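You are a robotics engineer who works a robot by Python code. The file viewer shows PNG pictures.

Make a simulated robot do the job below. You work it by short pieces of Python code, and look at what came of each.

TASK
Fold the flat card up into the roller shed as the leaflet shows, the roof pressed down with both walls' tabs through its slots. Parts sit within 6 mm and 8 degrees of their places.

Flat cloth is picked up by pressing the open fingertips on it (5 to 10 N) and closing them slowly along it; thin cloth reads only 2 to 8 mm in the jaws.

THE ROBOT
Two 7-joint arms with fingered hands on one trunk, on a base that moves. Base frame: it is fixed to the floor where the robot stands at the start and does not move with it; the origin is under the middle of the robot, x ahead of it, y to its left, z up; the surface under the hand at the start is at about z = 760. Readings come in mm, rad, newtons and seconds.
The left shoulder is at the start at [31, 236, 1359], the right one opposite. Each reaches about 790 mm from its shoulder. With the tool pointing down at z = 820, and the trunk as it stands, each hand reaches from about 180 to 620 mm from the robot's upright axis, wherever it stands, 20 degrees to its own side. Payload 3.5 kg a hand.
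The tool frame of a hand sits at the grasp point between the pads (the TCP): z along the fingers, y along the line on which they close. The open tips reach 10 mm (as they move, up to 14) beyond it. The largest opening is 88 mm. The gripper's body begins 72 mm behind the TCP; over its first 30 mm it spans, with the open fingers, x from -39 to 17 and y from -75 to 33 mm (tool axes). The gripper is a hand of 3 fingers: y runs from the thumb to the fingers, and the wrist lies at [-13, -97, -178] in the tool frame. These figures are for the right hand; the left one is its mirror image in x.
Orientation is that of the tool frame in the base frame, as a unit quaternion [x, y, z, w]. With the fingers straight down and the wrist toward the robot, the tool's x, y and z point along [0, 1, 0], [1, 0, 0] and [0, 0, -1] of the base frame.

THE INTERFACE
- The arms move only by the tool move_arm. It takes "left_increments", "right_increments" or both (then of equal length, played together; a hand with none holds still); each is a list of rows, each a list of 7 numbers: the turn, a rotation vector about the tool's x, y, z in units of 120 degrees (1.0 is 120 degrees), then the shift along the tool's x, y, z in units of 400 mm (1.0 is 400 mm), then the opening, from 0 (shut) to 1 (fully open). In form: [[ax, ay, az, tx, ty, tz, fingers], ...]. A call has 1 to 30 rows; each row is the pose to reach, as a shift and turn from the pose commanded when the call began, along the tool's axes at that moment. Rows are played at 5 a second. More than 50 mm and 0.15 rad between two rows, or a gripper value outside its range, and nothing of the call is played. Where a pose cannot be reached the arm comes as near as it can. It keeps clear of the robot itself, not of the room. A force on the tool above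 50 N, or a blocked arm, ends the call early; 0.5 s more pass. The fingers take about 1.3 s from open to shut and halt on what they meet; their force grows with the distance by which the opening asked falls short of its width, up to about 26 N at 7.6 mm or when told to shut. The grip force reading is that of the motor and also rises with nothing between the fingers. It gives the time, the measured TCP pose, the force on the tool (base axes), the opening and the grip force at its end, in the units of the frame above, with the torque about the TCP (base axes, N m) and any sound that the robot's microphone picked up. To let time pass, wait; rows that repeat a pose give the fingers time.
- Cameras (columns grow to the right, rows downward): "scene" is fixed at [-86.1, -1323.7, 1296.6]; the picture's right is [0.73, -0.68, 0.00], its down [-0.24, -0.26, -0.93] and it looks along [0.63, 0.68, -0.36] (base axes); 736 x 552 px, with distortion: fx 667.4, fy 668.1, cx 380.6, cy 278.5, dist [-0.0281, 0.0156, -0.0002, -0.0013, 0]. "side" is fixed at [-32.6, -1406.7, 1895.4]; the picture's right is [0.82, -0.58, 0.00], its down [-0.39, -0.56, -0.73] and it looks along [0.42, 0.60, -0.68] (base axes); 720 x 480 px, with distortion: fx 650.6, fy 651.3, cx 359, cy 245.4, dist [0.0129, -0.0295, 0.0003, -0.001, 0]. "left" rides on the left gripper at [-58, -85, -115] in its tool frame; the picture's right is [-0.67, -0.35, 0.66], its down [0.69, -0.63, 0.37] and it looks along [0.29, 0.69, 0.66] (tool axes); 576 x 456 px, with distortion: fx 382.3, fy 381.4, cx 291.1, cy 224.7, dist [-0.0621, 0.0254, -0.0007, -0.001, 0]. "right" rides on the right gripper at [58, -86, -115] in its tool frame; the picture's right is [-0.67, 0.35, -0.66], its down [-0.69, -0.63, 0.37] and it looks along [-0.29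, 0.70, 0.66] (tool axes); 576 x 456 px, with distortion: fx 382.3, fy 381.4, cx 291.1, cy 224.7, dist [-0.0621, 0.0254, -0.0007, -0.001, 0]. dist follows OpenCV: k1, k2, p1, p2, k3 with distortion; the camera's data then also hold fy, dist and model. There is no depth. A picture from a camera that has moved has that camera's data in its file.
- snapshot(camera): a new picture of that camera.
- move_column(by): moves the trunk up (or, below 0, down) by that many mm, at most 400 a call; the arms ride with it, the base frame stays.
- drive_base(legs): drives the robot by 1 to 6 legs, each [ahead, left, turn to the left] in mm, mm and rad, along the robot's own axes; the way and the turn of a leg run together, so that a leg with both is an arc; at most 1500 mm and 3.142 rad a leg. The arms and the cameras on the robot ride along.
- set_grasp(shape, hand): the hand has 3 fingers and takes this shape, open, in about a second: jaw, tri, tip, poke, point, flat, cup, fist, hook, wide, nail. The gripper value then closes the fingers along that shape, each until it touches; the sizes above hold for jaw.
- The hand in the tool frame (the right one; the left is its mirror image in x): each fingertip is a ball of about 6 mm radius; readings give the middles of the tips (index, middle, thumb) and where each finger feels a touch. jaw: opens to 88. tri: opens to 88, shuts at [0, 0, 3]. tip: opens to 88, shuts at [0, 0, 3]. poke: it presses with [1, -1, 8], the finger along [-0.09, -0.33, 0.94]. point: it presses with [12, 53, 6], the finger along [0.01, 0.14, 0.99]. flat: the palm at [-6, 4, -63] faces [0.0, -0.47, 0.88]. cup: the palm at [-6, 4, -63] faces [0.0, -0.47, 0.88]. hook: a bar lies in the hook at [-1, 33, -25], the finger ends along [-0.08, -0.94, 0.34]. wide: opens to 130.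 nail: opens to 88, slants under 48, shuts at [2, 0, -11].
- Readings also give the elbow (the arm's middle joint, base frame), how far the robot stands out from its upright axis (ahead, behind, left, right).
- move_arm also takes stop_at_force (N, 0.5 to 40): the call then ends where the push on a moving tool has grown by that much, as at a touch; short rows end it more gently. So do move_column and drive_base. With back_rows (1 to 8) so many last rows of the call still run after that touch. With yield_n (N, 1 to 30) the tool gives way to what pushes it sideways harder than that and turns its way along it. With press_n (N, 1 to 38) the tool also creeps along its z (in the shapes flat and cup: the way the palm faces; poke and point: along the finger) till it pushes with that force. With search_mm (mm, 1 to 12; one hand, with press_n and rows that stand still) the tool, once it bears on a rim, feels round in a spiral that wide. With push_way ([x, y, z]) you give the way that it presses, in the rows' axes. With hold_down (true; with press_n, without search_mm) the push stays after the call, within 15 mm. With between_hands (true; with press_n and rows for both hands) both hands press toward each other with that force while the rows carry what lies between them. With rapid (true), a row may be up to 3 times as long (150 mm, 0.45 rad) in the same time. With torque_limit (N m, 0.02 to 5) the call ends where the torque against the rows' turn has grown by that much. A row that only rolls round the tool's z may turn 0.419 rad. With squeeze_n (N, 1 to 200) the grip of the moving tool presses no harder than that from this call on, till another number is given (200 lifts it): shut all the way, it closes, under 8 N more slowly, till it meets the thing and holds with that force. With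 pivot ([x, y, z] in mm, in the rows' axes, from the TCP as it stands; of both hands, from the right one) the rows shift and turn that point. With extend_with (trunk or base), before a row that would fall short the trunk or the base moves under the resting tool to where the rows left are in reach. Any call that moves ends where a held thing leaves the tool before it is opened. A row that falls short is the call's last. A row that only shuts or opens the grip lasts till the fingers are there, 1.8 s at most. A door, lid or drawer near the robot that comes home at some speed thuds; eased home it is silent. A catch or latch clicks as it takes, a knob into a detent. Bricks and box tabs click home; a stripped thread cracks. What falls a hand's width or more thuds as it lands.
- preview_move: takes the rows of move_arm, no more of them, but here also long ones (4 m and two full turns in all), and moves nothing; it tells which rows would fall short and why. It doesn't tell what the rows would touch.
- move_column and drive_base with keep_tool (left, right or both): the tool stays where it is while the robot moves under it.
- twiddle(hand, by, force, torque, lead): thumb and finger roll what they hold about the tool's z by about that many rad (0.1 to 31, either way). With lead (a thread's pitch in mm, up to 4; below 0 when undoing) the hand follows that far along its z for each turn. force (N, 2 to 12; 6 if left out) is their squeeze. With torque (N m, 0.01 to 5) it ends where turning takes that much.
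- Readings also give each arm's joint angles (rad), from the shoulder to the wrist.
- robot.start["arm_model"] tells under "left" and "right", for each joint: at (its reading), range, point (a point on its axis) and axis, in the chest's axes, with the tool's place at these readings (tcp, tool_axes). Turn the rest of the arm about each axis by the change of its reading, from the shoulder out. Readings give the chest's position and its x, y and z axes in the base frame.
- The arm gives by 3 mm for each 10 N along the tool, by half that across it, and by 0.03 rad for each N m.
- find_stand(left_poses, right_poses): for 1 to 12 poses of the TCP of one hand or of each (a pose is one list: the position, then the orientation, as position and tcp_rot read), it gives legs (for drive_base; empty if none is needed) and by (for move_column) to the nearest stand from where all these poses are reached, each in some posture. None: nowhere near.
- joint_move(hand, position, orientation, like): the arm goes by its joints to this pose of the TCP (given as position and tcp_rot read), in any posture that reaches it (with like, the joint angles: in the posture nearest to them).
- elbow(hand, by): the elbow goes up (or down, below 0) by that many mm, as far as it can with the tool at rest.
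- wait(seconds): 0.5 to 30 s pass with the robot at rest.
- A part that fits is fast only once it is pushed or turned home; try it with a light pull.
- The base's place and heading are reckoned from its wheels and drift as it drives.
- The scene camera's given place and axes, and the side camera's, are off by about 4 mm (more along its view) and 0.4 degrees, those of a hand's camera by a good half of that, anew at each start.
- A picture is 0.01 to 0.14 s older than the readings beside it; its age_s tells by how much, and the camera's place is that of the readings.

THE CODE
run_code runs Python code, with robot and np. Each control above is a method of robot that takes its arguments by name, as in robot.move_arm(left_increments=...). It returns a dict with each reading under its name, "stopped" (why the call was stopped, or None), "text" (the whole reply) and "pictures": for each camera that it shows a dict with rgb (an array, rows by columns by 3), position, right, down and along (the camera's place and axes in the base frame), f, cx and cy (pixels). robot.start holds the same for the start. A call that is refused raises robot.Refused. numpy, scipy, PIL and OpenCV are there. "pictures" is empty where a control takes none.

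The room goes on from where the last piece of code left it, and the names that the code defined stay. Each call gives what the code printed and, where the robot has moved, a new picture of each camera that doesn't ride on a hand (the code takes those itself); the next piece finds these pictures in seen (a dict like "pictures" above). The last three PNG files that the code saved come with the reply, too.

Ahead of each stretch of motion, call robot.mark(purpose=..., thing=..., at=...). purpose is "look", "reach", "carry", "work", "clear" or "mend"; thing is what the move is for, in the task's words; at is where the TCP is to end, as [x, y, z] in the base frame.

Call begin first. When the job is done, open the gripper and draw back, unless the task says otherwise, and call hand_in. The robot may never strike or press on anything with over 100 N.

Request:
begin()

```text
The code runs in /workdir/runs/start0.
t: 0.0
left_position: [466.7, -27.2, 1163.5]
left_tcp_rot: [0.706, 0.708, -0.002, -0.001]
left_wrist_force: [0.0, 0.0, 0.9]
left_wrist_torque: [0.02, -0.01, -0.01]
left_grip_width: 87.7
left_grip_force: 0.0
left_shape: jaw
left_fingertips: [[-5.4, 48.5, 2.0], [9.4, 50.0, 2.2], [0.2, -50.5, 1.0]]
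left_joint angles: [1.398, 0.473, -1.19, 1.761, 1.463, -1.963, 2.143]
left_elbow: [330.4, 272.0, 1325.9]
right_position: [319.3, -484.5, 1032.3]
right_tcp_rot: [0.707, 0.707, 0.0, -0.001]
right_wrist_force: [-0.9, 0.5, -0.5]
right_wrist_torque: [-0.01, 0.04, 0.03]
right_grip_width: 87.2
right_grip_force: 0.0
right_shape: jaw
right_fingertips: [[5.3, 49.0, 2.2], [-9.1, 50.2, 3.2], [0.3, -49.8, 0.8]]
right_joint angles: [-0.49, 1.892, -0.267, 2.016, 0.658, -0.272, 1.3]
right_elbow: [27.7, -531.3, 1420.8]
trunk travel left (down, up): [-416.0, 38.0]
robot x, y, heading: [1.6, 1.4, -0.003]
stands out: [531.0, 230.0, 324.0, 598.0]
chest position: [-27.4, -3.5, 1342.5]
chest axes: [[1.0, 0.0, -0.0064], [0.0, 1.0, 0.0017], [0.0064, -0.0017, 1.0]]
at 0 s; pictures: scene, side
```

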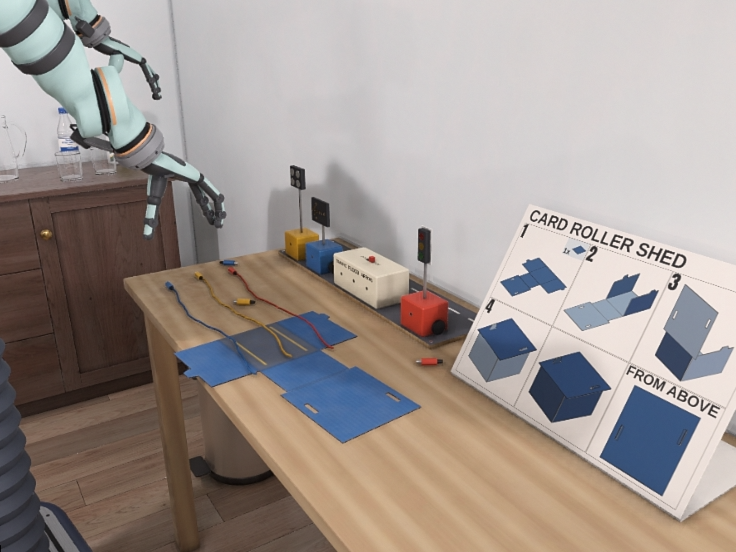

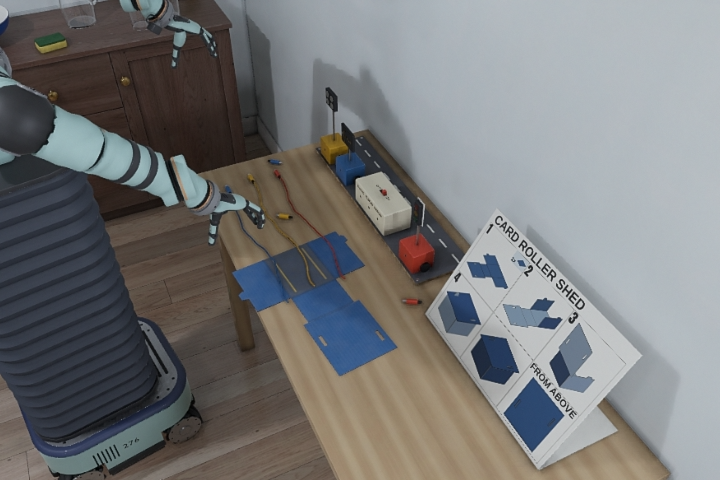

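```python
from PIL import Image
import cv2, json
print(robot.start.keys())
P=robot.start['pictures']
for k,v in P.items():
    print(k,{a:(b if a!='rgb' else b.shape) for a,b in v.items()})
def crop(img,box,s,name):
    im=Image.fromarray(img).crop(box); im=im.resize((int(im.width*s),int(im.height*s)),Image.LANCZOS); im.save(name)
crop(P['scene']['rgb'],(440,190,736,530),4,'leaf.png')
crop(P['scene']['rgb'],(140,230,470,460),4,'card.png')
crop(P['side']['rgb'],(200,150,450,400),5,'card2.png')
```

```text
dict_keys(['stopped', 'text', 't', 'left_position', 'left_tcp_rot', 'left_wrist_force', 'left_wrist_torque', 'left_grip_width', 'left_grip_force', 'left_shape', 'left_fingertips', 'left_joint angles', 'left_elbow', 'right_position', 'right_tcp_rot', 'right_wrist_force', 'right_wrist_torque', 'right_grip_width', 'right_grip_force', 'right_shape', 'right_fingertips', 'right_joint angles', 'right_elbow', 'trunk travel left (down, up)', 'robot x, y, heading', 'stands out', 'chest position', 'chest axes', 'pictures', 'arm_model'])
scene {'position': array([  -86.1, -1323.7,  1296.6]), 'right': array([ 0.7331, -0.6801,  0.    ]), 'down': array([-0.2438, -0.2628, -0.9335]), 'along': array([ 0.6349,  0.6844, -0.3585]), 'f': 667.4, 'cx': 380.6, 'cy': 278.5, 'fy': 668.1, 'dist': array([-0.0281,  0.0156, -0.0002, -0.0013,  0.    ]), 'model': 'radial', 'age_s': 0.106, 'rgb': (552, 736, 3)}
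right {'position': array([ 234.4, -426.7, 1148. ]), 'right': array([ 0.3492, -0.6707,  0.6544]), 'down': array([-0.6298, -0.6851, -0.3661]), 'along': array([ 0.6939, -0.2843, -0.6616]), 'f': 382.3, 'cx': 291.1, 'cy': 224.7, 'fy': 381.4, 'dist': array([-0.0621,  0.0254, -0.0007, -0.001 ,  0.    ]), 'model': 'radial', 'age_s': 0.085, 'rgb': (456, 576, 3)}
left {'position': array([ 382.1,  -85.3, 1280.1]), 'right': array([-0.3481, -0.6704, -0.6553]), 'down': array([-0.6313,  0.6843, -0.3649]), 'along': array([ 0.693 ,  0.2867, -0.6614]), 'f': 382.3, 'cx': 291.1, 'cy': 224.7, 'fy': 381.4, 'dist': array([-0.0621,  0.0254, -0.0007, -0.001 ,  0.    ]), 'model': 'radial', 'age_s': 0.094, 'rgb': (456, 576, 3)}
side {'position': array([  -32.6, -1406.7,  1895.4]), 'right': array([ 0.817 , -0.5767,  0.    ]), 'down': array([-0.3934, -0.5573, -0.7312]), 'along': array([ 0.4217,  0.5974, -0.6822]), 'f': 650.6, 'cx': 359.0, 'cy': 245.4, 'fy': 651.3, 'dist': array([ 0.0129, -0.0295,  0.0003, -0.001 ,  0.    ]), 'model': 'radial', 'age_s': 0.118, 'rgb': (480, 720, 3)}
at 0 s; pictures: leaf.png, card.png, card2.png
```

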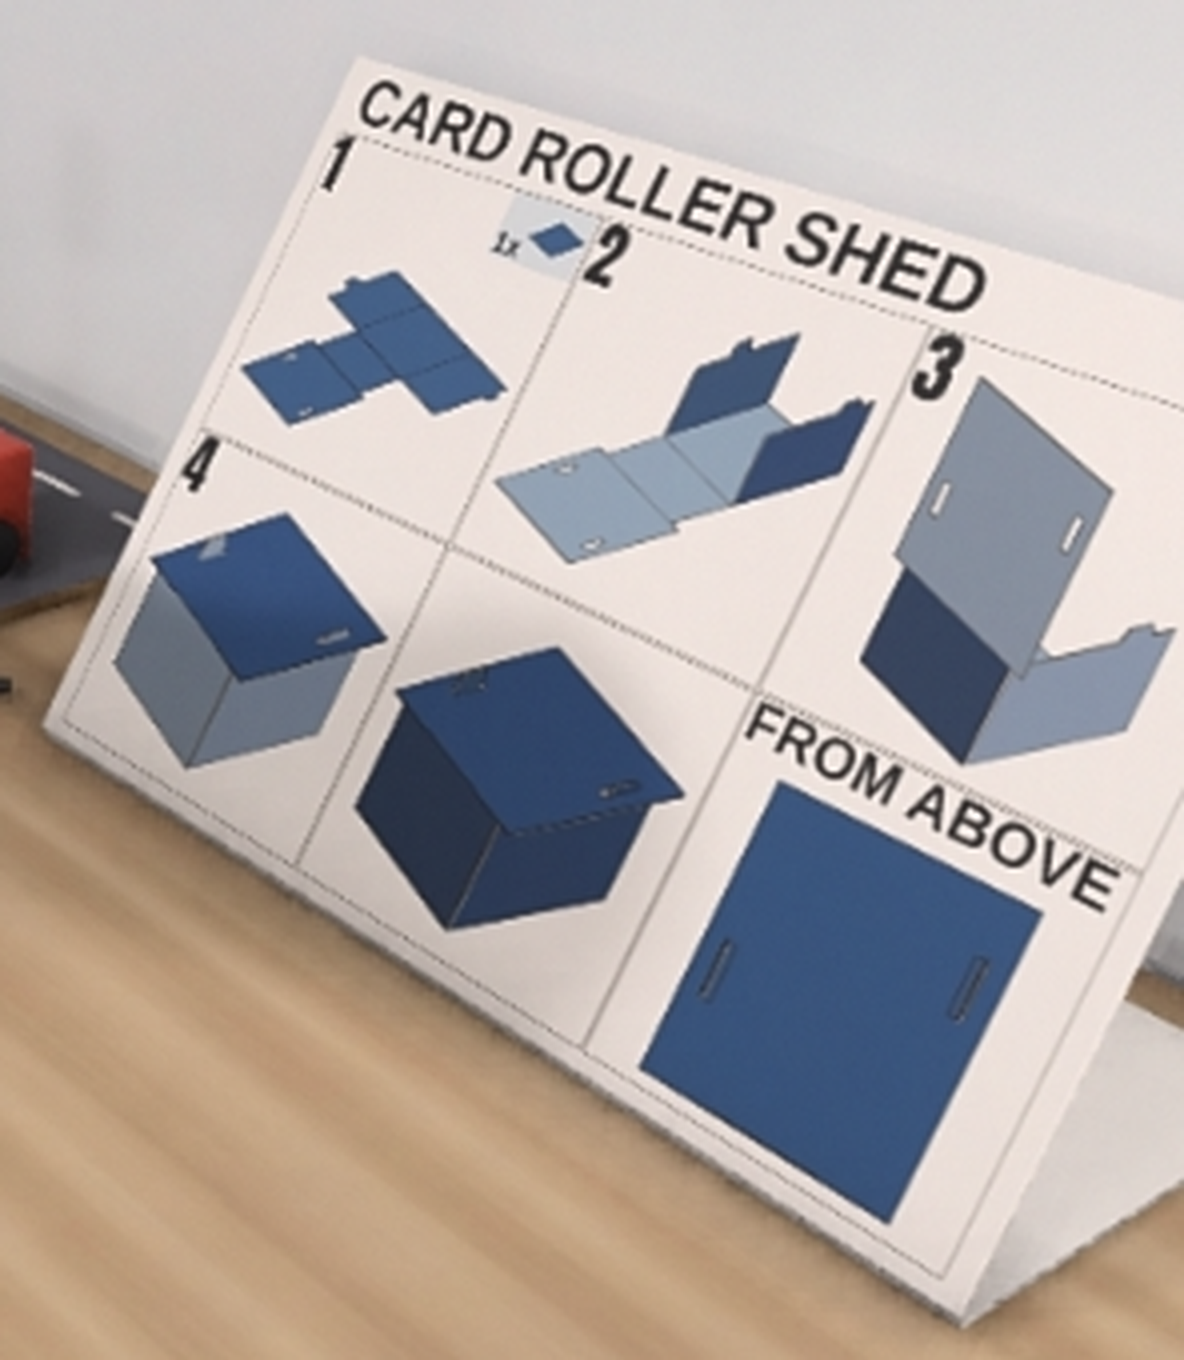

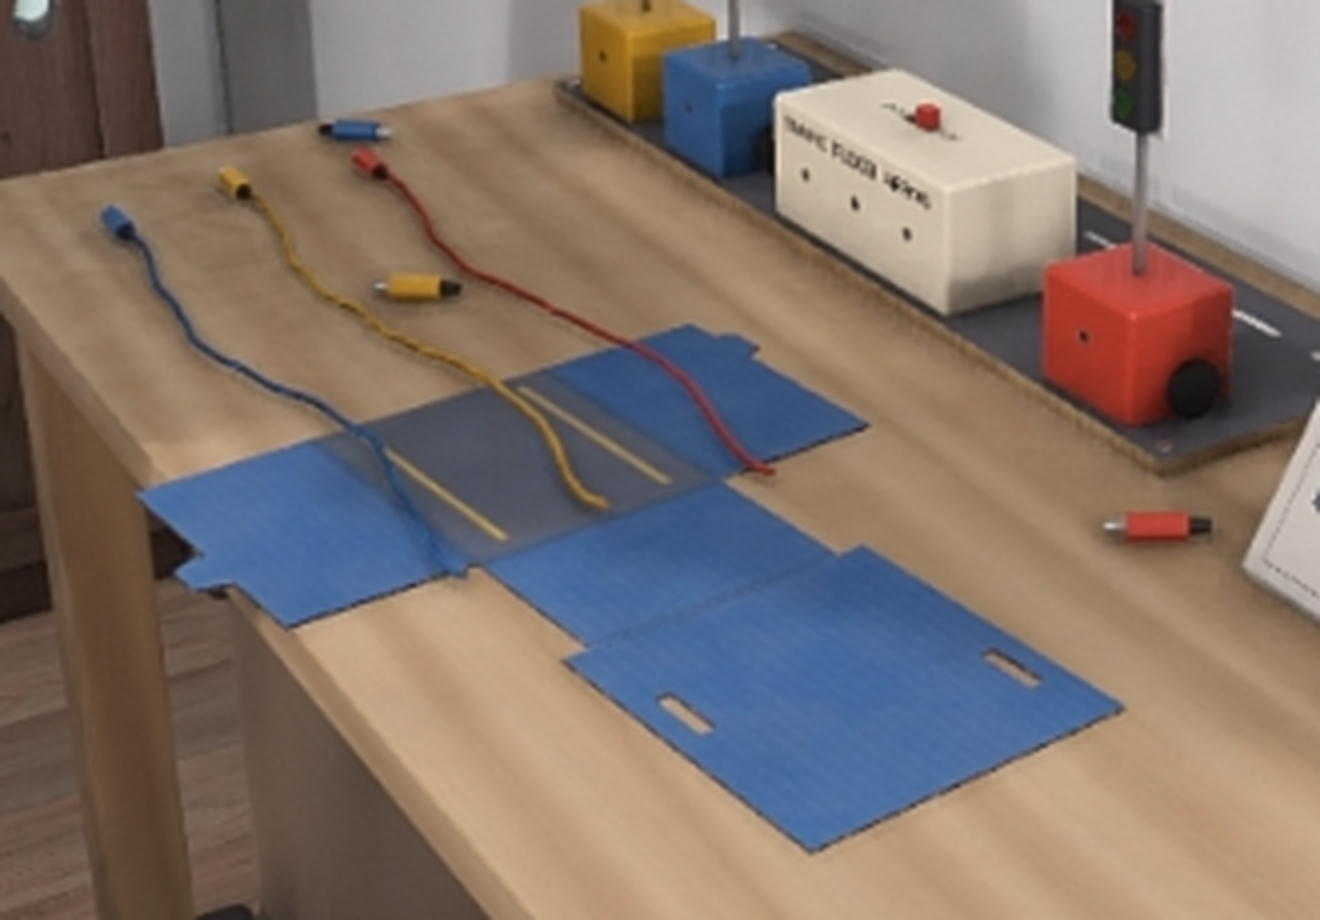

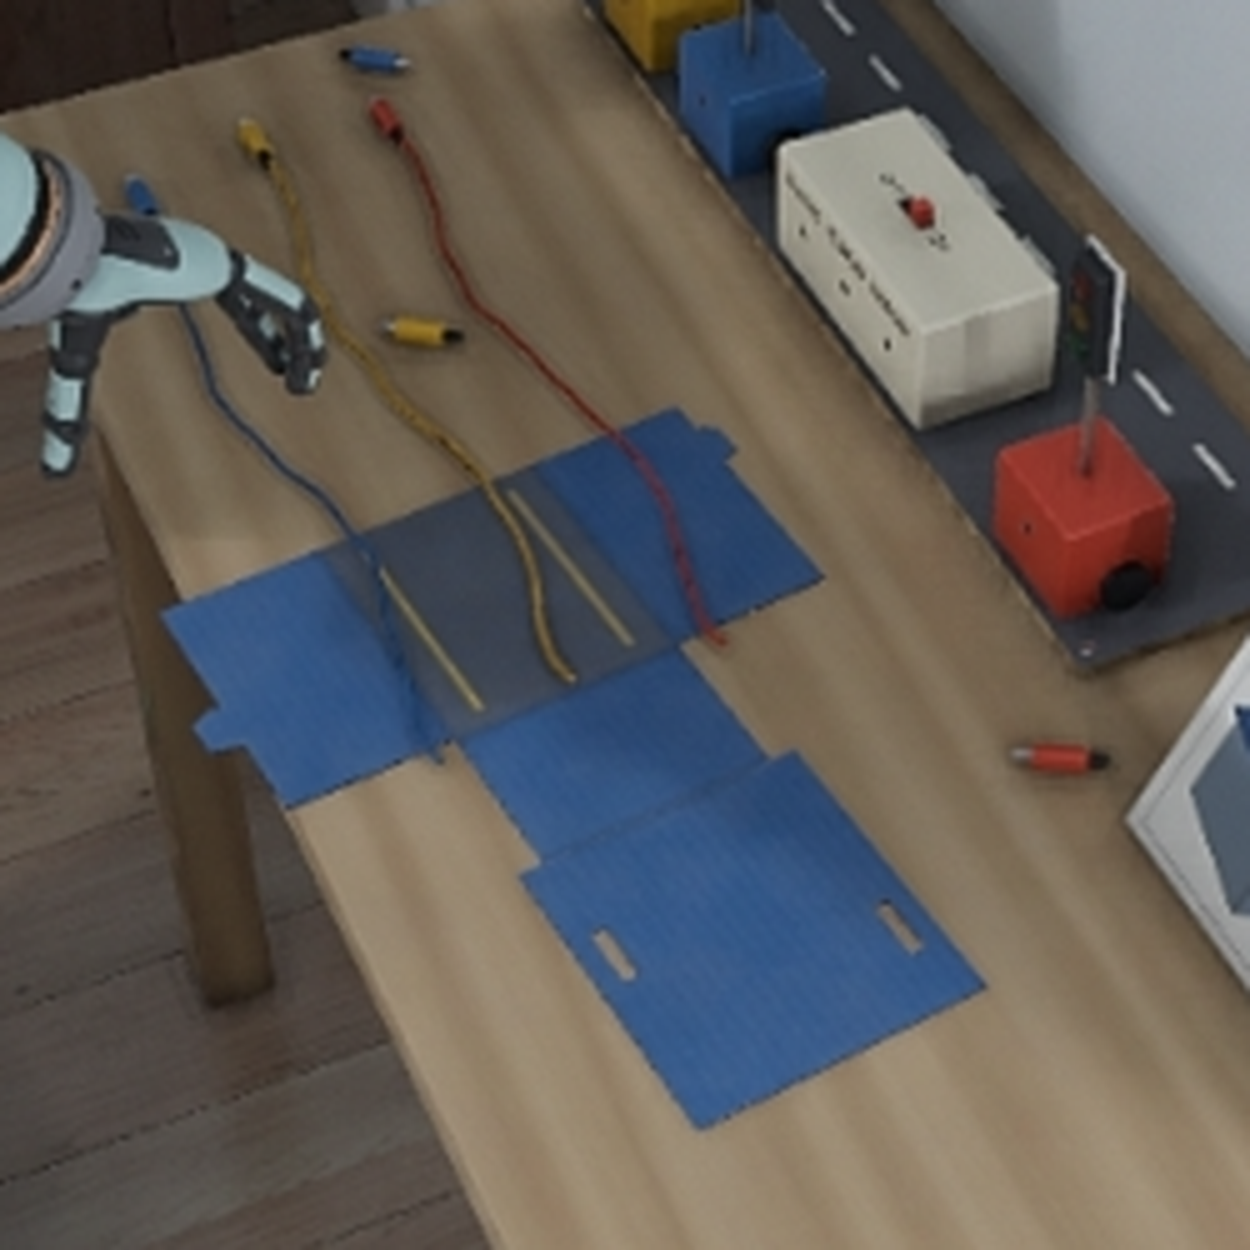

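```python
crop(P['left']['rgb'],(0,0,576,456),2.3,'l.png')
crop(P['right']['rgb'],(0,0,576,456),2.3,'r.png')
print(robot.start['arm_model'])
print([m for m in dir(robot) if not m.startswith('_')])
```

```text
{'left': {'at': [1.39766, 0.47264, -1.19049, 1.76051, 1.46293, -1.96402, 2.14379], 'range': [[-1.15192, 2.96706], [-0.40143, 2.56563], [-2.56563, 2.56563], [0.03491, 2.51327], [-2.86234, 2.86234], [-2.86234, 2.86234], [-3.00197, 3.00197]], 'point': [[37.9, 175.3, 0.9], [57.5, 237.9, 16.6], [145.2, 257.2, 6.6], [356.2, 274.2, -15.1], [388.0, 183.8, -11.1], [394.6, -9.9, 3.4], [428.0, -10.0, -40.3]], 'axis': [[0.0004, -0.9558, -0.2939], [0.1709, -0.2895, 0.9418], [-0.9706, -0.214, 0.1103], [-0.0957, -0.0775, -0.9924], [-0.034, 0.9966, -0.0745], [-0.8824, 0.4684, -0.0454], [-0.607, 0.0014, 0.7947]], 'slides': [False, False, False, False, False, False, False], 'tcp': [492.7, -23.0, -173.8], 'tool_axes': [[-0.0011, 1.0, -0.0026], [1.0, 0.0011, 0.0065], [0.0065, -0.0026, -1.0]]}, 'right': {'at': [-0.49026, 1.89281, -0.26791, 2.01603, 0.65851, -0.27262, 1.30062], 'range': [[-1.15192, 2.96706], [-0.40143, 2.56563], [-2.56563, 2.56563], [0.03491, 2.51327], [-2.86234, 2.86234], [-2.86234, 2.86234], [-3.00197, 3.00197]], 'point': [[37.9, -170.7, 1.5], [28.5, -237.4, 3.8], [29.4, -323.1, 32.3], [52.5, -529.2, 80.0], [121.5, -536.4, 13.7], [248.2, -493.8, -127.4], [281.6, -493.9, -171.1]], 'axis': [[-0.0005, -0.9548, 0.2972], [-0.8829, 0.1399, 0.4483], [0.0099, -0.9488, 0.3156], [0.6864, 0.236, 0.6879], [0.652, 0.2193, -0.7258], [0.9669, -0.2304, 0.1098], [0.6072, -0.0013, -0.7945]], 'slides': [False, False, False, False, False, False, False], 'tcp': [346.3, -481.4, -304.6], 'tool_axes': [[-0.0005, 1.0, -0.0021], [1.0, 0.0005, 0.0068], [0.0068, -0.0021, -1.0]]}}
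['Refused', 'start']
at 0 s; pictures: l.png, r.png
```

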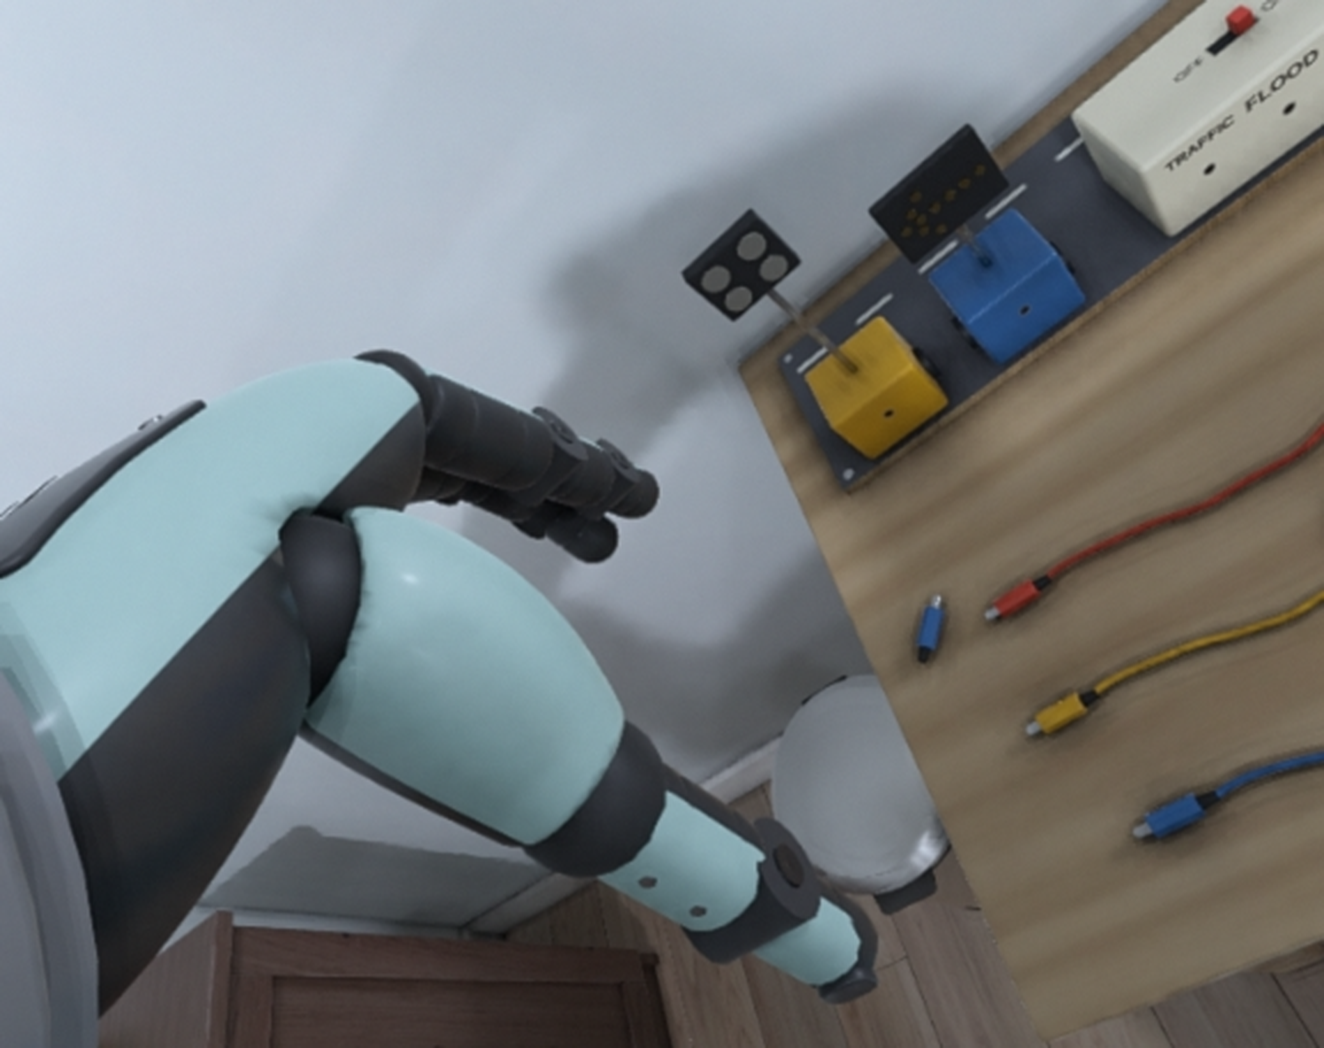

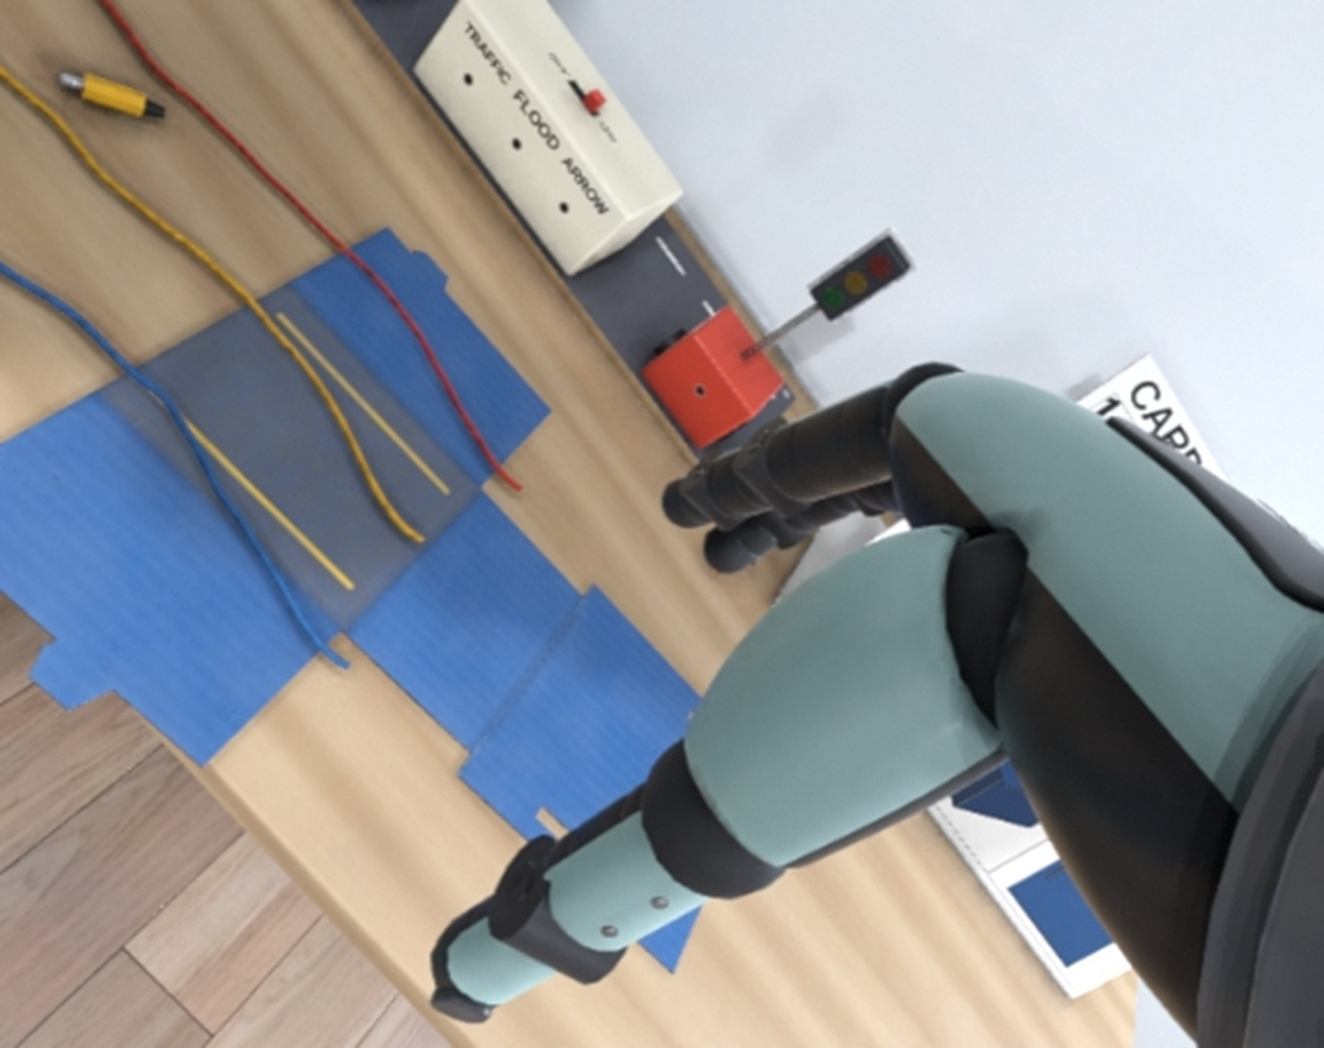

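```python
from scipy.spatial.transform import Rotation as Rot
from scipy.optimize import least_squares
np.set_printoptions(precision=1,suppress=True,linewidth=150)
def K(c): return np.array([[c['f'],0,c['cx']],[0,c['fy'],c['cy']],[0,0,1.]])
def Rm(c):
    M=np.array([c['right'],c['down'],c['along']],float)
    u,s,vt=np.linalg.svd(M); return u@vt
def proj(c,X):
    X=np.atleast_2d(np.array(X,float)); Xc=(X-c['position'])@Rm(c).T
    p,_=cv2.projectPoints(Xc.reshape(-1,1,3),np.zeros(3),np.zeros(3),K(c),np.array(c['dist'],float))
    return p.reshape(-1,2)
def ray(c,uv):
    n=cv2.undistortPoints(np.array(uv,float).reshape(-1,1,2),K(c),np.array(c['dist'],float)).reshape(-1,2)
    d=np.c_[n,np.ones(len(n))]@Rm(c); return d/np.linalg.norm(d,axis=1)[:,None]
def onz(c,uv,z):
    d=ray(c,uv); t=(z-c['position'][2])/d[:,2]; return c['position']+d*t[:,None]
def tri(obs):
    A=np.zeros((3,3));b=np.zeros(3)
    for c,uv in obs:
        d=ray(c,uv)[0]; M=np.eye(3)-np.outer(d,d); A+=M; b+=M@c['position']
    X=np.linalg.solve(A,b)
    return X,[np.round(proj(c,X)[0]-uv,1) for c,uv in obs]
def sc(x,y): return np.array([140+x/4-.5,230+y/4-.5])
def sd(x,y): return np.array([200+x/5-.5,150+y/5-.5])
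def rr(x,y): return np.array([x/2.2986-.5,y/2.2982-.5])
pts={
'nearwall_L':((137,493),(162,612),None),
'nearwall_R':((288,627),(288,808),(203,767)),
'near_tabL':((174,573),(193,728),(29,676)),
'near_tabR':((192,590),(212,752),(68,710)),
'farwall_L':((690,323),(678,406),(388,227)),
'farwall_R':((868,425),(823,577),(551,411)),
'floor_nearR':((478,566),(458,741),(343,632)),
'floor_farR':((722,481),(678,648),(482,490)),
'roof_nearL':((564,661),(521,877),(458,774)),
'roof_farL':((863,544),(797,750),(595,585)),
'roof_nearR':((813,852),(705,1131),(674,973)),
'roof_farR':((1125,708),(986,986),None),
'slot_near':((686,713),(614,954),None),
'slot_far':((1012,667),(900,926),None),
'red_end':((772,472),(722,642),(519,488)),
'yel_end':((606,505),(573,680),(422,541)),
'blue_end':((465,575),(441,760),(347,666)),
}
for k,(a,b,c) in pts.items():
    obs=[(P['scene'],sc(*a)),(P['side'],sd(*b))]
    if c: obs.append((P['right'],rr(*c)))
    X,e=tri(obs); print(k,X,e, [onz(o[0],o[1],760)[0][:2] for o in obs])
```

```text
nearwall_L [ 363.1 -301.2  750.5] [array([0.2, 0. ]), array([-0.2, -0. ])] [array([ 355. , -318.6]), array([ 360.2, -310.6])]
nearwall_R [ 345.3 -466.3  763.9] [array([-0., -2.]), array([0. , 1.8]), array([-0.7, -1.6])] [array([ 345.3, -465.6]), array([ 349.2, -458.2]), array([ 345.6, -468.1])]
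near_tabL [ 333.4 -396.5  763.9] [array([ 0.4, -1.9]), array([0.1, 1.6]), array([-1.9, -1.1])] [array([ 332.9, -395. ]), array([ 336.7, -388.2]), array([ 334.6, -397.9])]
near_tabR [ 332.5 -414.8  763.9] [array([ 0.8, -1.9]), array([-0.3,  1.7]), array([-1.3, -1.4])] [array([ 331.6, -412.9]), array([ 336.9, -407. ]), array([ 333.2, -416.3])]
farwall_L [ 642.1 -340.6  764.5] [array([ 0.8, -1.1]), array([-0.5,  2.1]), array([-0. , -2.7])] [array([ 643.8, -335.6]), array([ 650.6, -330.2]), array([ 643.1, -342.5])]
farwall_R [ 632.3 -485.   762.9] [array([ 0.2, -1.1]), array([-0.4,  2. ]), array([ 0.3, -2.1])] [array([ 632.9, -483.7]), array([ 638.7, -477.5]), array([ 631.8, -487. ])]
floor_nearR [ 429.3 -474.7  763. ] [array([ 0.5, -1.8]), array([-0.5,  2. ]), array([-0.2, -2. ])] [array([ 428. , -474.7]), array([ 434.7, -467.6]), array([ 429.2, -476.5])]
floor_farR [ 548.2 -483.4  762.7] [array([-0.2, -1.1]), array([-0.1,  1.7]), array([ 0.3, -1.8])] [array([ 549.2, -482.5]), array([ 553. , -476.7]), array([ 547.9, -485. ])]
roof_nearL [ 411.6 -560.2  761.9] [array([ 0.1, -1.5]), array([-0.3,  1.5]), array([ 0. , -1.5])] [array([ 410.6, -561. ]), array([ 415.3, -555.4]), array([ 411.1, -561.7])]
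roof_farL [ 555.6 -570.3  763. ] [array([ 0.2, -0.9]), array([-0.7,  1.8]), array([ 0.7, -2.1])] [array([ 556.9, -568.2]), array([ 561.7, -564.3]), array([ 554.5, -572.1])]
roof_nearR [ 401.7 -721.5  760.9] [array([-0.1, -1.4]), array([-0.7,  1.7]), array([ 0.6, -2.1])] [array([ 400.6, -723. ]), array([ 405.8, -718.2]), array([ 399.6, -722.4])]
roof_farR [ 553.9 -722.   752.1] [array([-0.7, -0.2]), array([0.5, 0.2])] [array([ 545.1, -731.8]), array([ 549.3, -725.8])]
slot_near [ 429.4 -612.   752.3] [array([-0.5, -0.1]), array([0.4, 0.1])] [array([ 422.5, -622.8]), array([ 425.7, -616.7])]
slot_far [ 542.2 -673.   753. ] [array([-0.3, -0.1]), array([0.2, 0.1])] [array([ 534.4, -681.8]), array([ 538.4, -677. ])]
red_end [ 564.4 -497.9  767.7] [array([-0.4, -1.4]), array([-0. ,  2.2]), array([ 0.3, -2.2])] [array([ 570.7, -490.7]), array([ 572.6, -485.7]), array([ 567.9, -500.8])]
yel_end [ 492.9 -475.5  767.6] [array([ 0.2, -1.1]), array([-0.4,  1.6]), array([ 0.2, -1.8])] [array([ 498.5, -466.4]), array([ 500. , -465.4]), array([ 496. , -477.6])]
blue_end [ 415.3 -485.2  768.3] [array([-0.1, -1.8]), array([-0.1,  2. ]), array([-0.1, -2. ])] [array([ 419.9, -477.5]), array([ 422. , -473.3]), array([ 417.6, -487.9])]
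at 0 s; pictures: none, as the robot has not moved
```

```python
def plan(c,z,x0,x1,y0,y1,s):
    # image: up=+x, left=+y
    xs=np.arange(x1,x0,-1/s); ys=np.arange(y1,y0,-1/s)
    X,Y=np.meshgrid(xs,ys,indexing='ij')
    uv=proj(c,np.c_[X.ravel(),Y.ravel(),np.full(X.size,z)]).reshape(X.shape+(2,)).astype(np.float32)
    im=cv2.remap(c['rgb'],uv[...,0],uv[...,1],cv2.INTER_CUBIC)
    im=np.ascontiguousarray(im)
    for x in range(int(np.ceil(x0/50)*50),int(x1),50):
        r=int((x1-x)*s); cv2.line(im,(0,r),(12,r),(255,255,255),1); cv2.putText(im,str(x),(14,r+4),0,0.45,(255,255,255),1)
    for y in range(int(np.ceil(y0/50)*50),int(y1),50):
        q=int((y1-y)*s); cv2.line(im,(q,0),(q,12),(255,255,255),1); cv2.putText(im,str(y),(q-18,26),0,0.45,(255,255,255),1)
    return im
for k in ['scene','side','right']:
    Image.fromarray(plan(P[k],762,300,750,-760,-260,2.6)).save(f'plan_{k}.png')
```

```text
at 0 s; pictures: plan_scene.png, plan_side.png, plan_right.png
```

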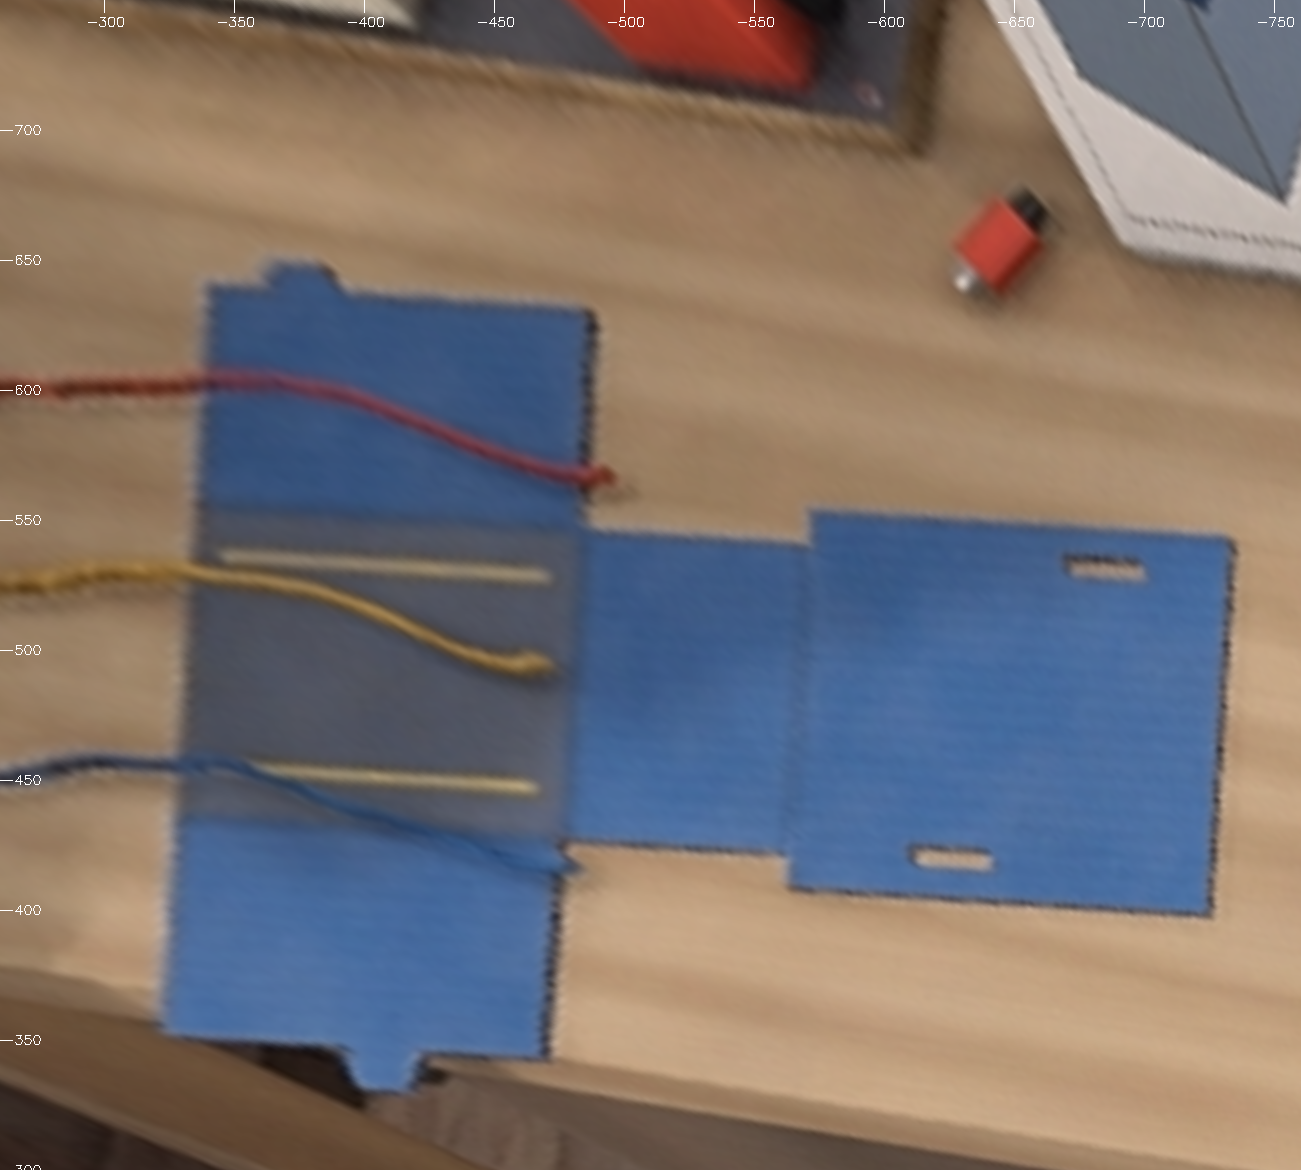

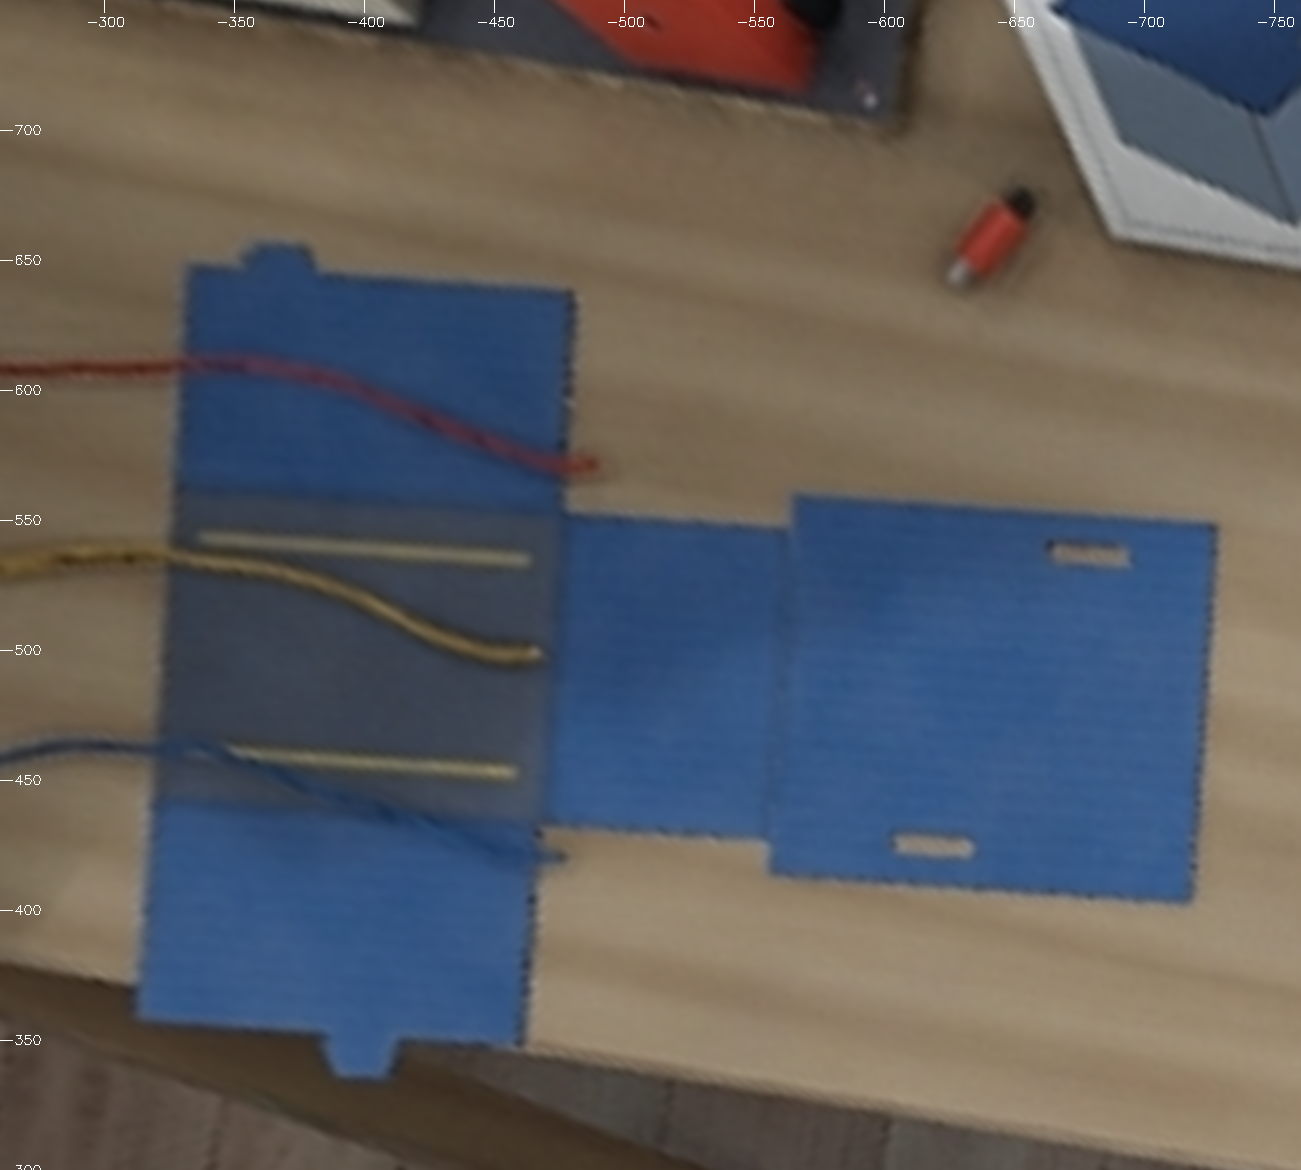

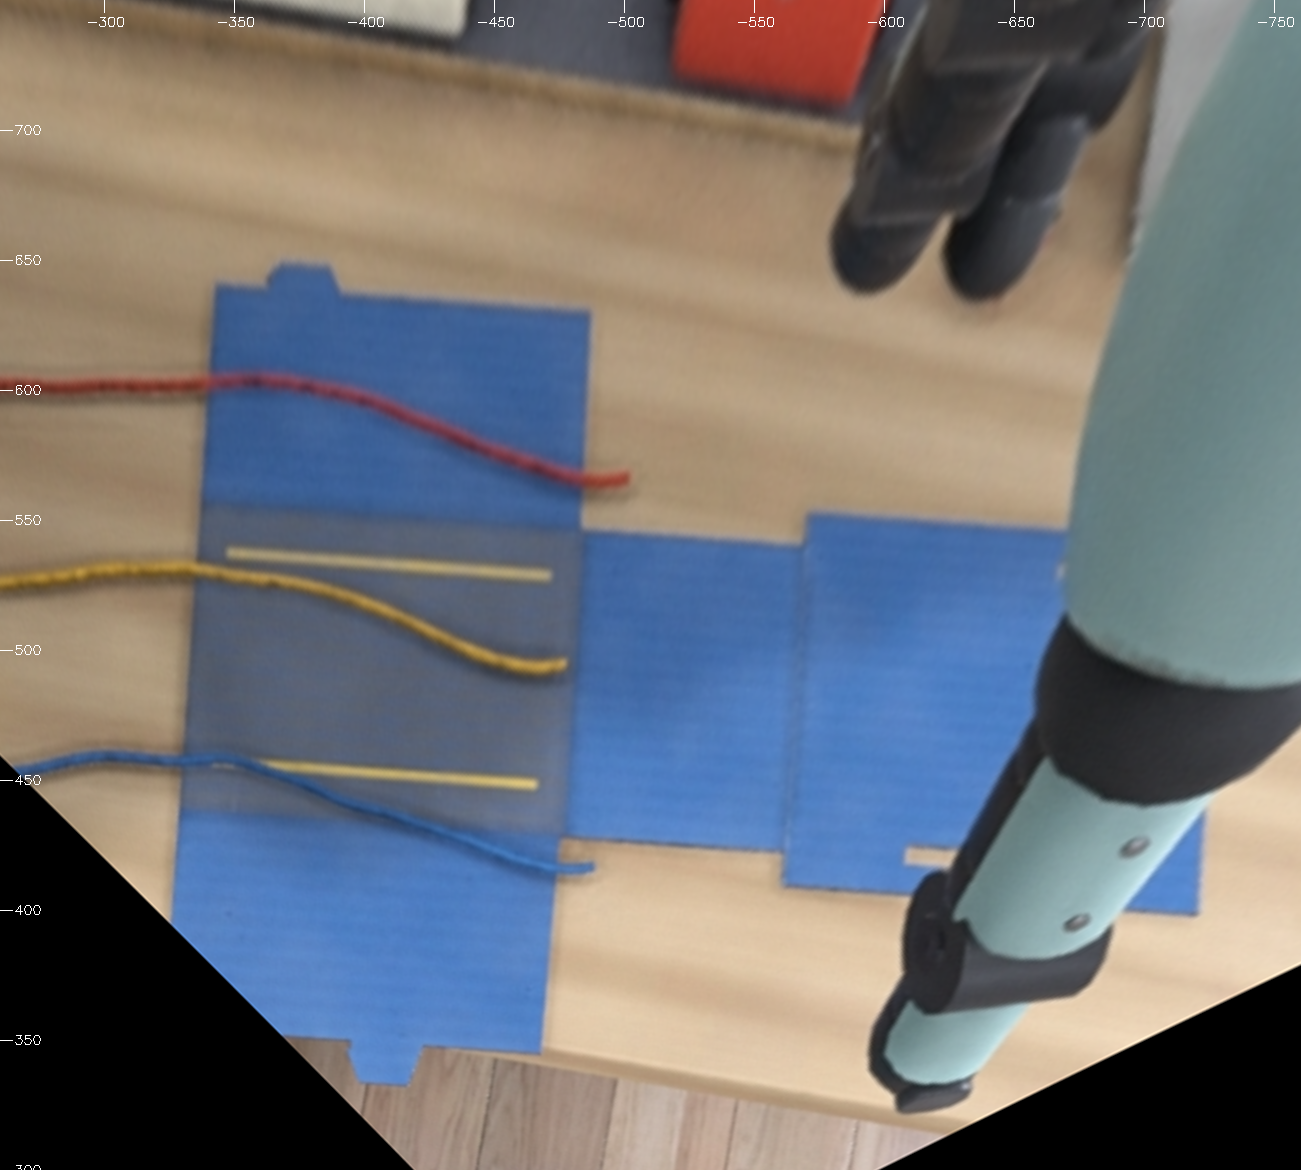

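```python
def Rz(a): return Rot.from_euler('z',a,degrees=True).as_matrix()
def Rx(a): return Rot.from_euler('x',a,degrees=True).as_matrix()
def Ry(a): return Rot.from_euler('y',a,degrees=True).as_matrix()
R0=np.array([[0,1,0],[1,0,0],[0,0,-1.]]).T
def ori(yaw,tilt=0,roll=0):
    # yaw about base z (0: wrist toward robot); tilt>0: fingers point forward (wrist lower)
    return Rz(yaw)@Ry(-tilt)@Rx(roll)@R0
def q(R): return Rot.from_matrix(R).as_quat().tolist()
A=-3.8; O=np.array([488.5,-480.,760.])
def cw(u,v,z): return O+Rz(A)@np.array([u,v,z],float)
def pose(p,R): return list(map(float,p))+q(R)
Lp=[pose(cw(0,128,10),ori(-80,20)),pose(cw(0,200,80),ori(-80,20))]
Rp=[pose(cw(-140,62,-3),ori(A)),pose(cw(-25,62,75),ori(A)),pose(cw(135,55,5),ori(A)),pose(cw(20,55,75),ori(A)),
    pose(cw(0,-230,5),ori(90+A-10)),pose(cw(0,-150,170),ori(80,20)),pose(cw(0,10,230),ori(80,20)),pose(cw(0,90,95),ori(70,0))]
print(robot.find_stand(left_poses=Lp,right_poses=Rp))
AM=robot.start['arm_model']
def fk(hand,qq):
    m=AM[hand]; T=np.eye(4); pts=[]
    for i in range(7):
        p=np.array(m['point'][i]);a=np.array(m['axis'][i]);a=a/np.linalg.norm(a)
        pts.append((T@np.r_[p,1])[:3])
        Rr=Rot.from_rotvec(a*(qq[i]-m['at'][i])).as_matrix(); Ti=np.eye(4);Ti[:3,:3]=Rr;Ti[:3,3]=p-Rr@p
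        T=T@Ti
    return (T@np.r_[m['tcp'],1])[:3],T[:3,:3]@np.array(m['tool_axes']).T,np.array(pts)
def ik(hand,p,R,chest,Rc,q0):
    m=AM[hand];lo,hi=np.array(m['range']).T
    pc=Rc.T@(p-chest);Rt=Rc.T@R
    def f(x):
        a,b,_=fk(hand,x); return np.r_[(a-pc),200*Rot.from_matrix(b@Rt.T).as_rotvec(),1.0*(x-q0)]
    s=least_squares(f,np.clip(q0,lo+.06,hi-.06),bounds=(lo+.05,hi-.05))
    return s.x,np.linalg.norm(s.fun[:6]),fk(hand,s.x)[2]@Rc.T+chest
for st in [(60,-420,-4,-200),(70,-400,-4,-230),(60,-440,-4,-250)]:
    Rc=Rz(st[2]);ch=np.array([st[0],st[1],0])+Rc@np.array([-29,-5,1342.5+st[3]])
    print(st)
    for hand,ps in (('left',Lp),('right',Rp)):
        q0=np.array(AM[hand]['at'])
        for p in ps:
            x,e,pt=ik(hand,np.array(p[:3]),Rot.from_quat(p[3:]).as_matrix(),ch,Rc,q0);q0=x
            print(' ',hand,np.round(x,2).tolist(),round(e,1),pt[3])
print(onz(P['side'],[(197,398),(150,325),(45,470)],150), onz(P['side'],[(92,175)],1000))
```

```text
{'stopped': None, 'text': 'legs: [[75.0, -300.0, 0.0]]\nby: -200.0', 'legs': [[75.0, -300.0, 0.0]], 'by': -200.0, 'pictures': {}}
(60, -420, -4, -200)
  left [1.17, 0.91, -1.82, 1.58, 0.11, 0.35, 0.9] 0.0 [ 354.4  -29.9 1096. ]
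  left [1.34, 1.16, -1.93, 1.71, 0.03, 0.52, 0.95] 0.0 [ 327.2   15.4 1163.7]
  right [-0.05, -0.12, -0.9, 1.92, 0.0, -1.84, 1.33] 0.0 [  60.6 -607.2  846.9]
  right [0.3, -0.29, -0.56, 1.77, 0.19, -1.98, 1.18] 0.0 [ 160.3 -565.1  877.7]
  right [0.82, -0.14, -0.44, 0.9, 0.25, -1.33, 1.11] 0.0 [ 285.7 -592.4  953.6]
  right [0.43, -0.28, -0.44, 1.64, 0.21, -1.89, 1.12] 0.0 [ 192.4 -568.1  890.8]
  right [0.37, 0.23, 0.25, 1.47, 1.64, -2.28, -0.55] 0.0 [ 189.9 -738.5  883.1]
  right [0.49, 0.39, 0.12, 1.71, 2.17, -2.2, -0.15] 0.0 [ 219.2 -777.2  914.9]
  right [0.68, 0.13, -0.09, 1.78, 1.85, -2.08, 0.08] 0.0 [ 273.3 -688.2  930.8]
  right [0.64, -0.03, -0.42, 1.55, 1.23, -1.85, 0.08] 0.0 [ 256.7 -634.2  916.4]
(70, -400, -4, -230)
  left [0.34, 0.44, -0.37, 1.67, 1.68, -1.34, -0.54] 0.0 [235.  -61.6 862.7]
  left [0.36, 0.67, -0.27, 1.79, 1.93, -1.44, -0.44] 0.0 [240.8  -2.2 899.8]
  right [-0.09, -0.11, -0.88, 2.07, 0.04, -1.94, 1.27] 0.0 [  57.5 -586.9  816.9]
  right [0.27, -0.32, -0.51, 1.9, 0.22, -2.1, 1.13] 0.0 [ 163.3 -536.1  848.7]
  right [0.74, -0.13, -0.37, 1.13, 0.28, -1.5, 1.06] 0.0 [ 282.4 -582.8  906.6]
  right [0.4, -0.31, -0.39, 1.77, 0.24, -2.02, 1.07] 0.0 [ 196.  -540.4  860.6]
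  right [0.37, 0.27, 0.28, 1.55, 1.8, -2.43, -0.39] 0.0 [ 198.3 -733.1  857. ]
  right [0.51, 0.44, 0.16, 1.75, 2.29, -2.28, -0.04] 0.0 [ 232.1 -773.4  895.6]
  right [0.72, 0.18, -0.05, 1.84, 1.97, -2.16, 0.21] 0.0 [ 291.8 -683.8  911.8]
  right [0.65, 0.01, -0.39, 1.67, 1.35, -1.99, 0.2] 0.0 [ 269.8 -627.5  887.8]
(60, -440, -4, -250)
  left [1.29, 1.04, -1.87, 1.7, 0.09, 0.37, 0.97] 0.0 [ 347.1  -29.3 1090.4]
  left [1.48, 1.28, -1.99, 1.78, -0.04, 0.58, 1.03] 0.0 [ 309.5    8.8 1152.4]
  right [-0.06, -0.26, -0.9, 1.97, -0.02, -1.98, 1.27] 0.0 [  60.9 -584.6  808.2]
  right [0.42, -0.35, -0.55, 1.79, 0.29, -2.19, 1.29] 0.0 [ 184.4 -565.5  846.3]
  right [0.88, -0.16, -0.44, 0.98, 0.34, -1.5, 1.17] 0.0 [ 295.  -604.8  917.3]
  right [0.53, -0.34, -0.42, 1.65, 0.28, -2.07, 1.2] 0.0 [ 211.8 -567.7  860.5]
  right [0.41, 0.22, 0.22, 1.61, 1.8, -2.46, -0.27] 0.0 [ 200.1 -755.5  837.5]
  right [0.58, 0.36, 0.13, 1.78, 2.23, -2.3, 0.06] 0.0 [ 245.2 -785.5  878.7]
  right [0.81, 0.08, -0.06, 1.78, 1.88, -2.18, 0.25] 0.0 [ 299.1 -687.2  906.7]
  right [0.75, -0.07, -0.4, 1.56, 1.3, -1.97, 0.23] 0.0 [ 277.2 -637.5  887.8]
[[ 226.6 -158.1  150. ]
 [ 220.4  209.5  150. ]
 [-232.4 -129.6  150. ]] [[ 159.9  -80.4 1000. ]]
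at 0 s; pictures: scene, side
```

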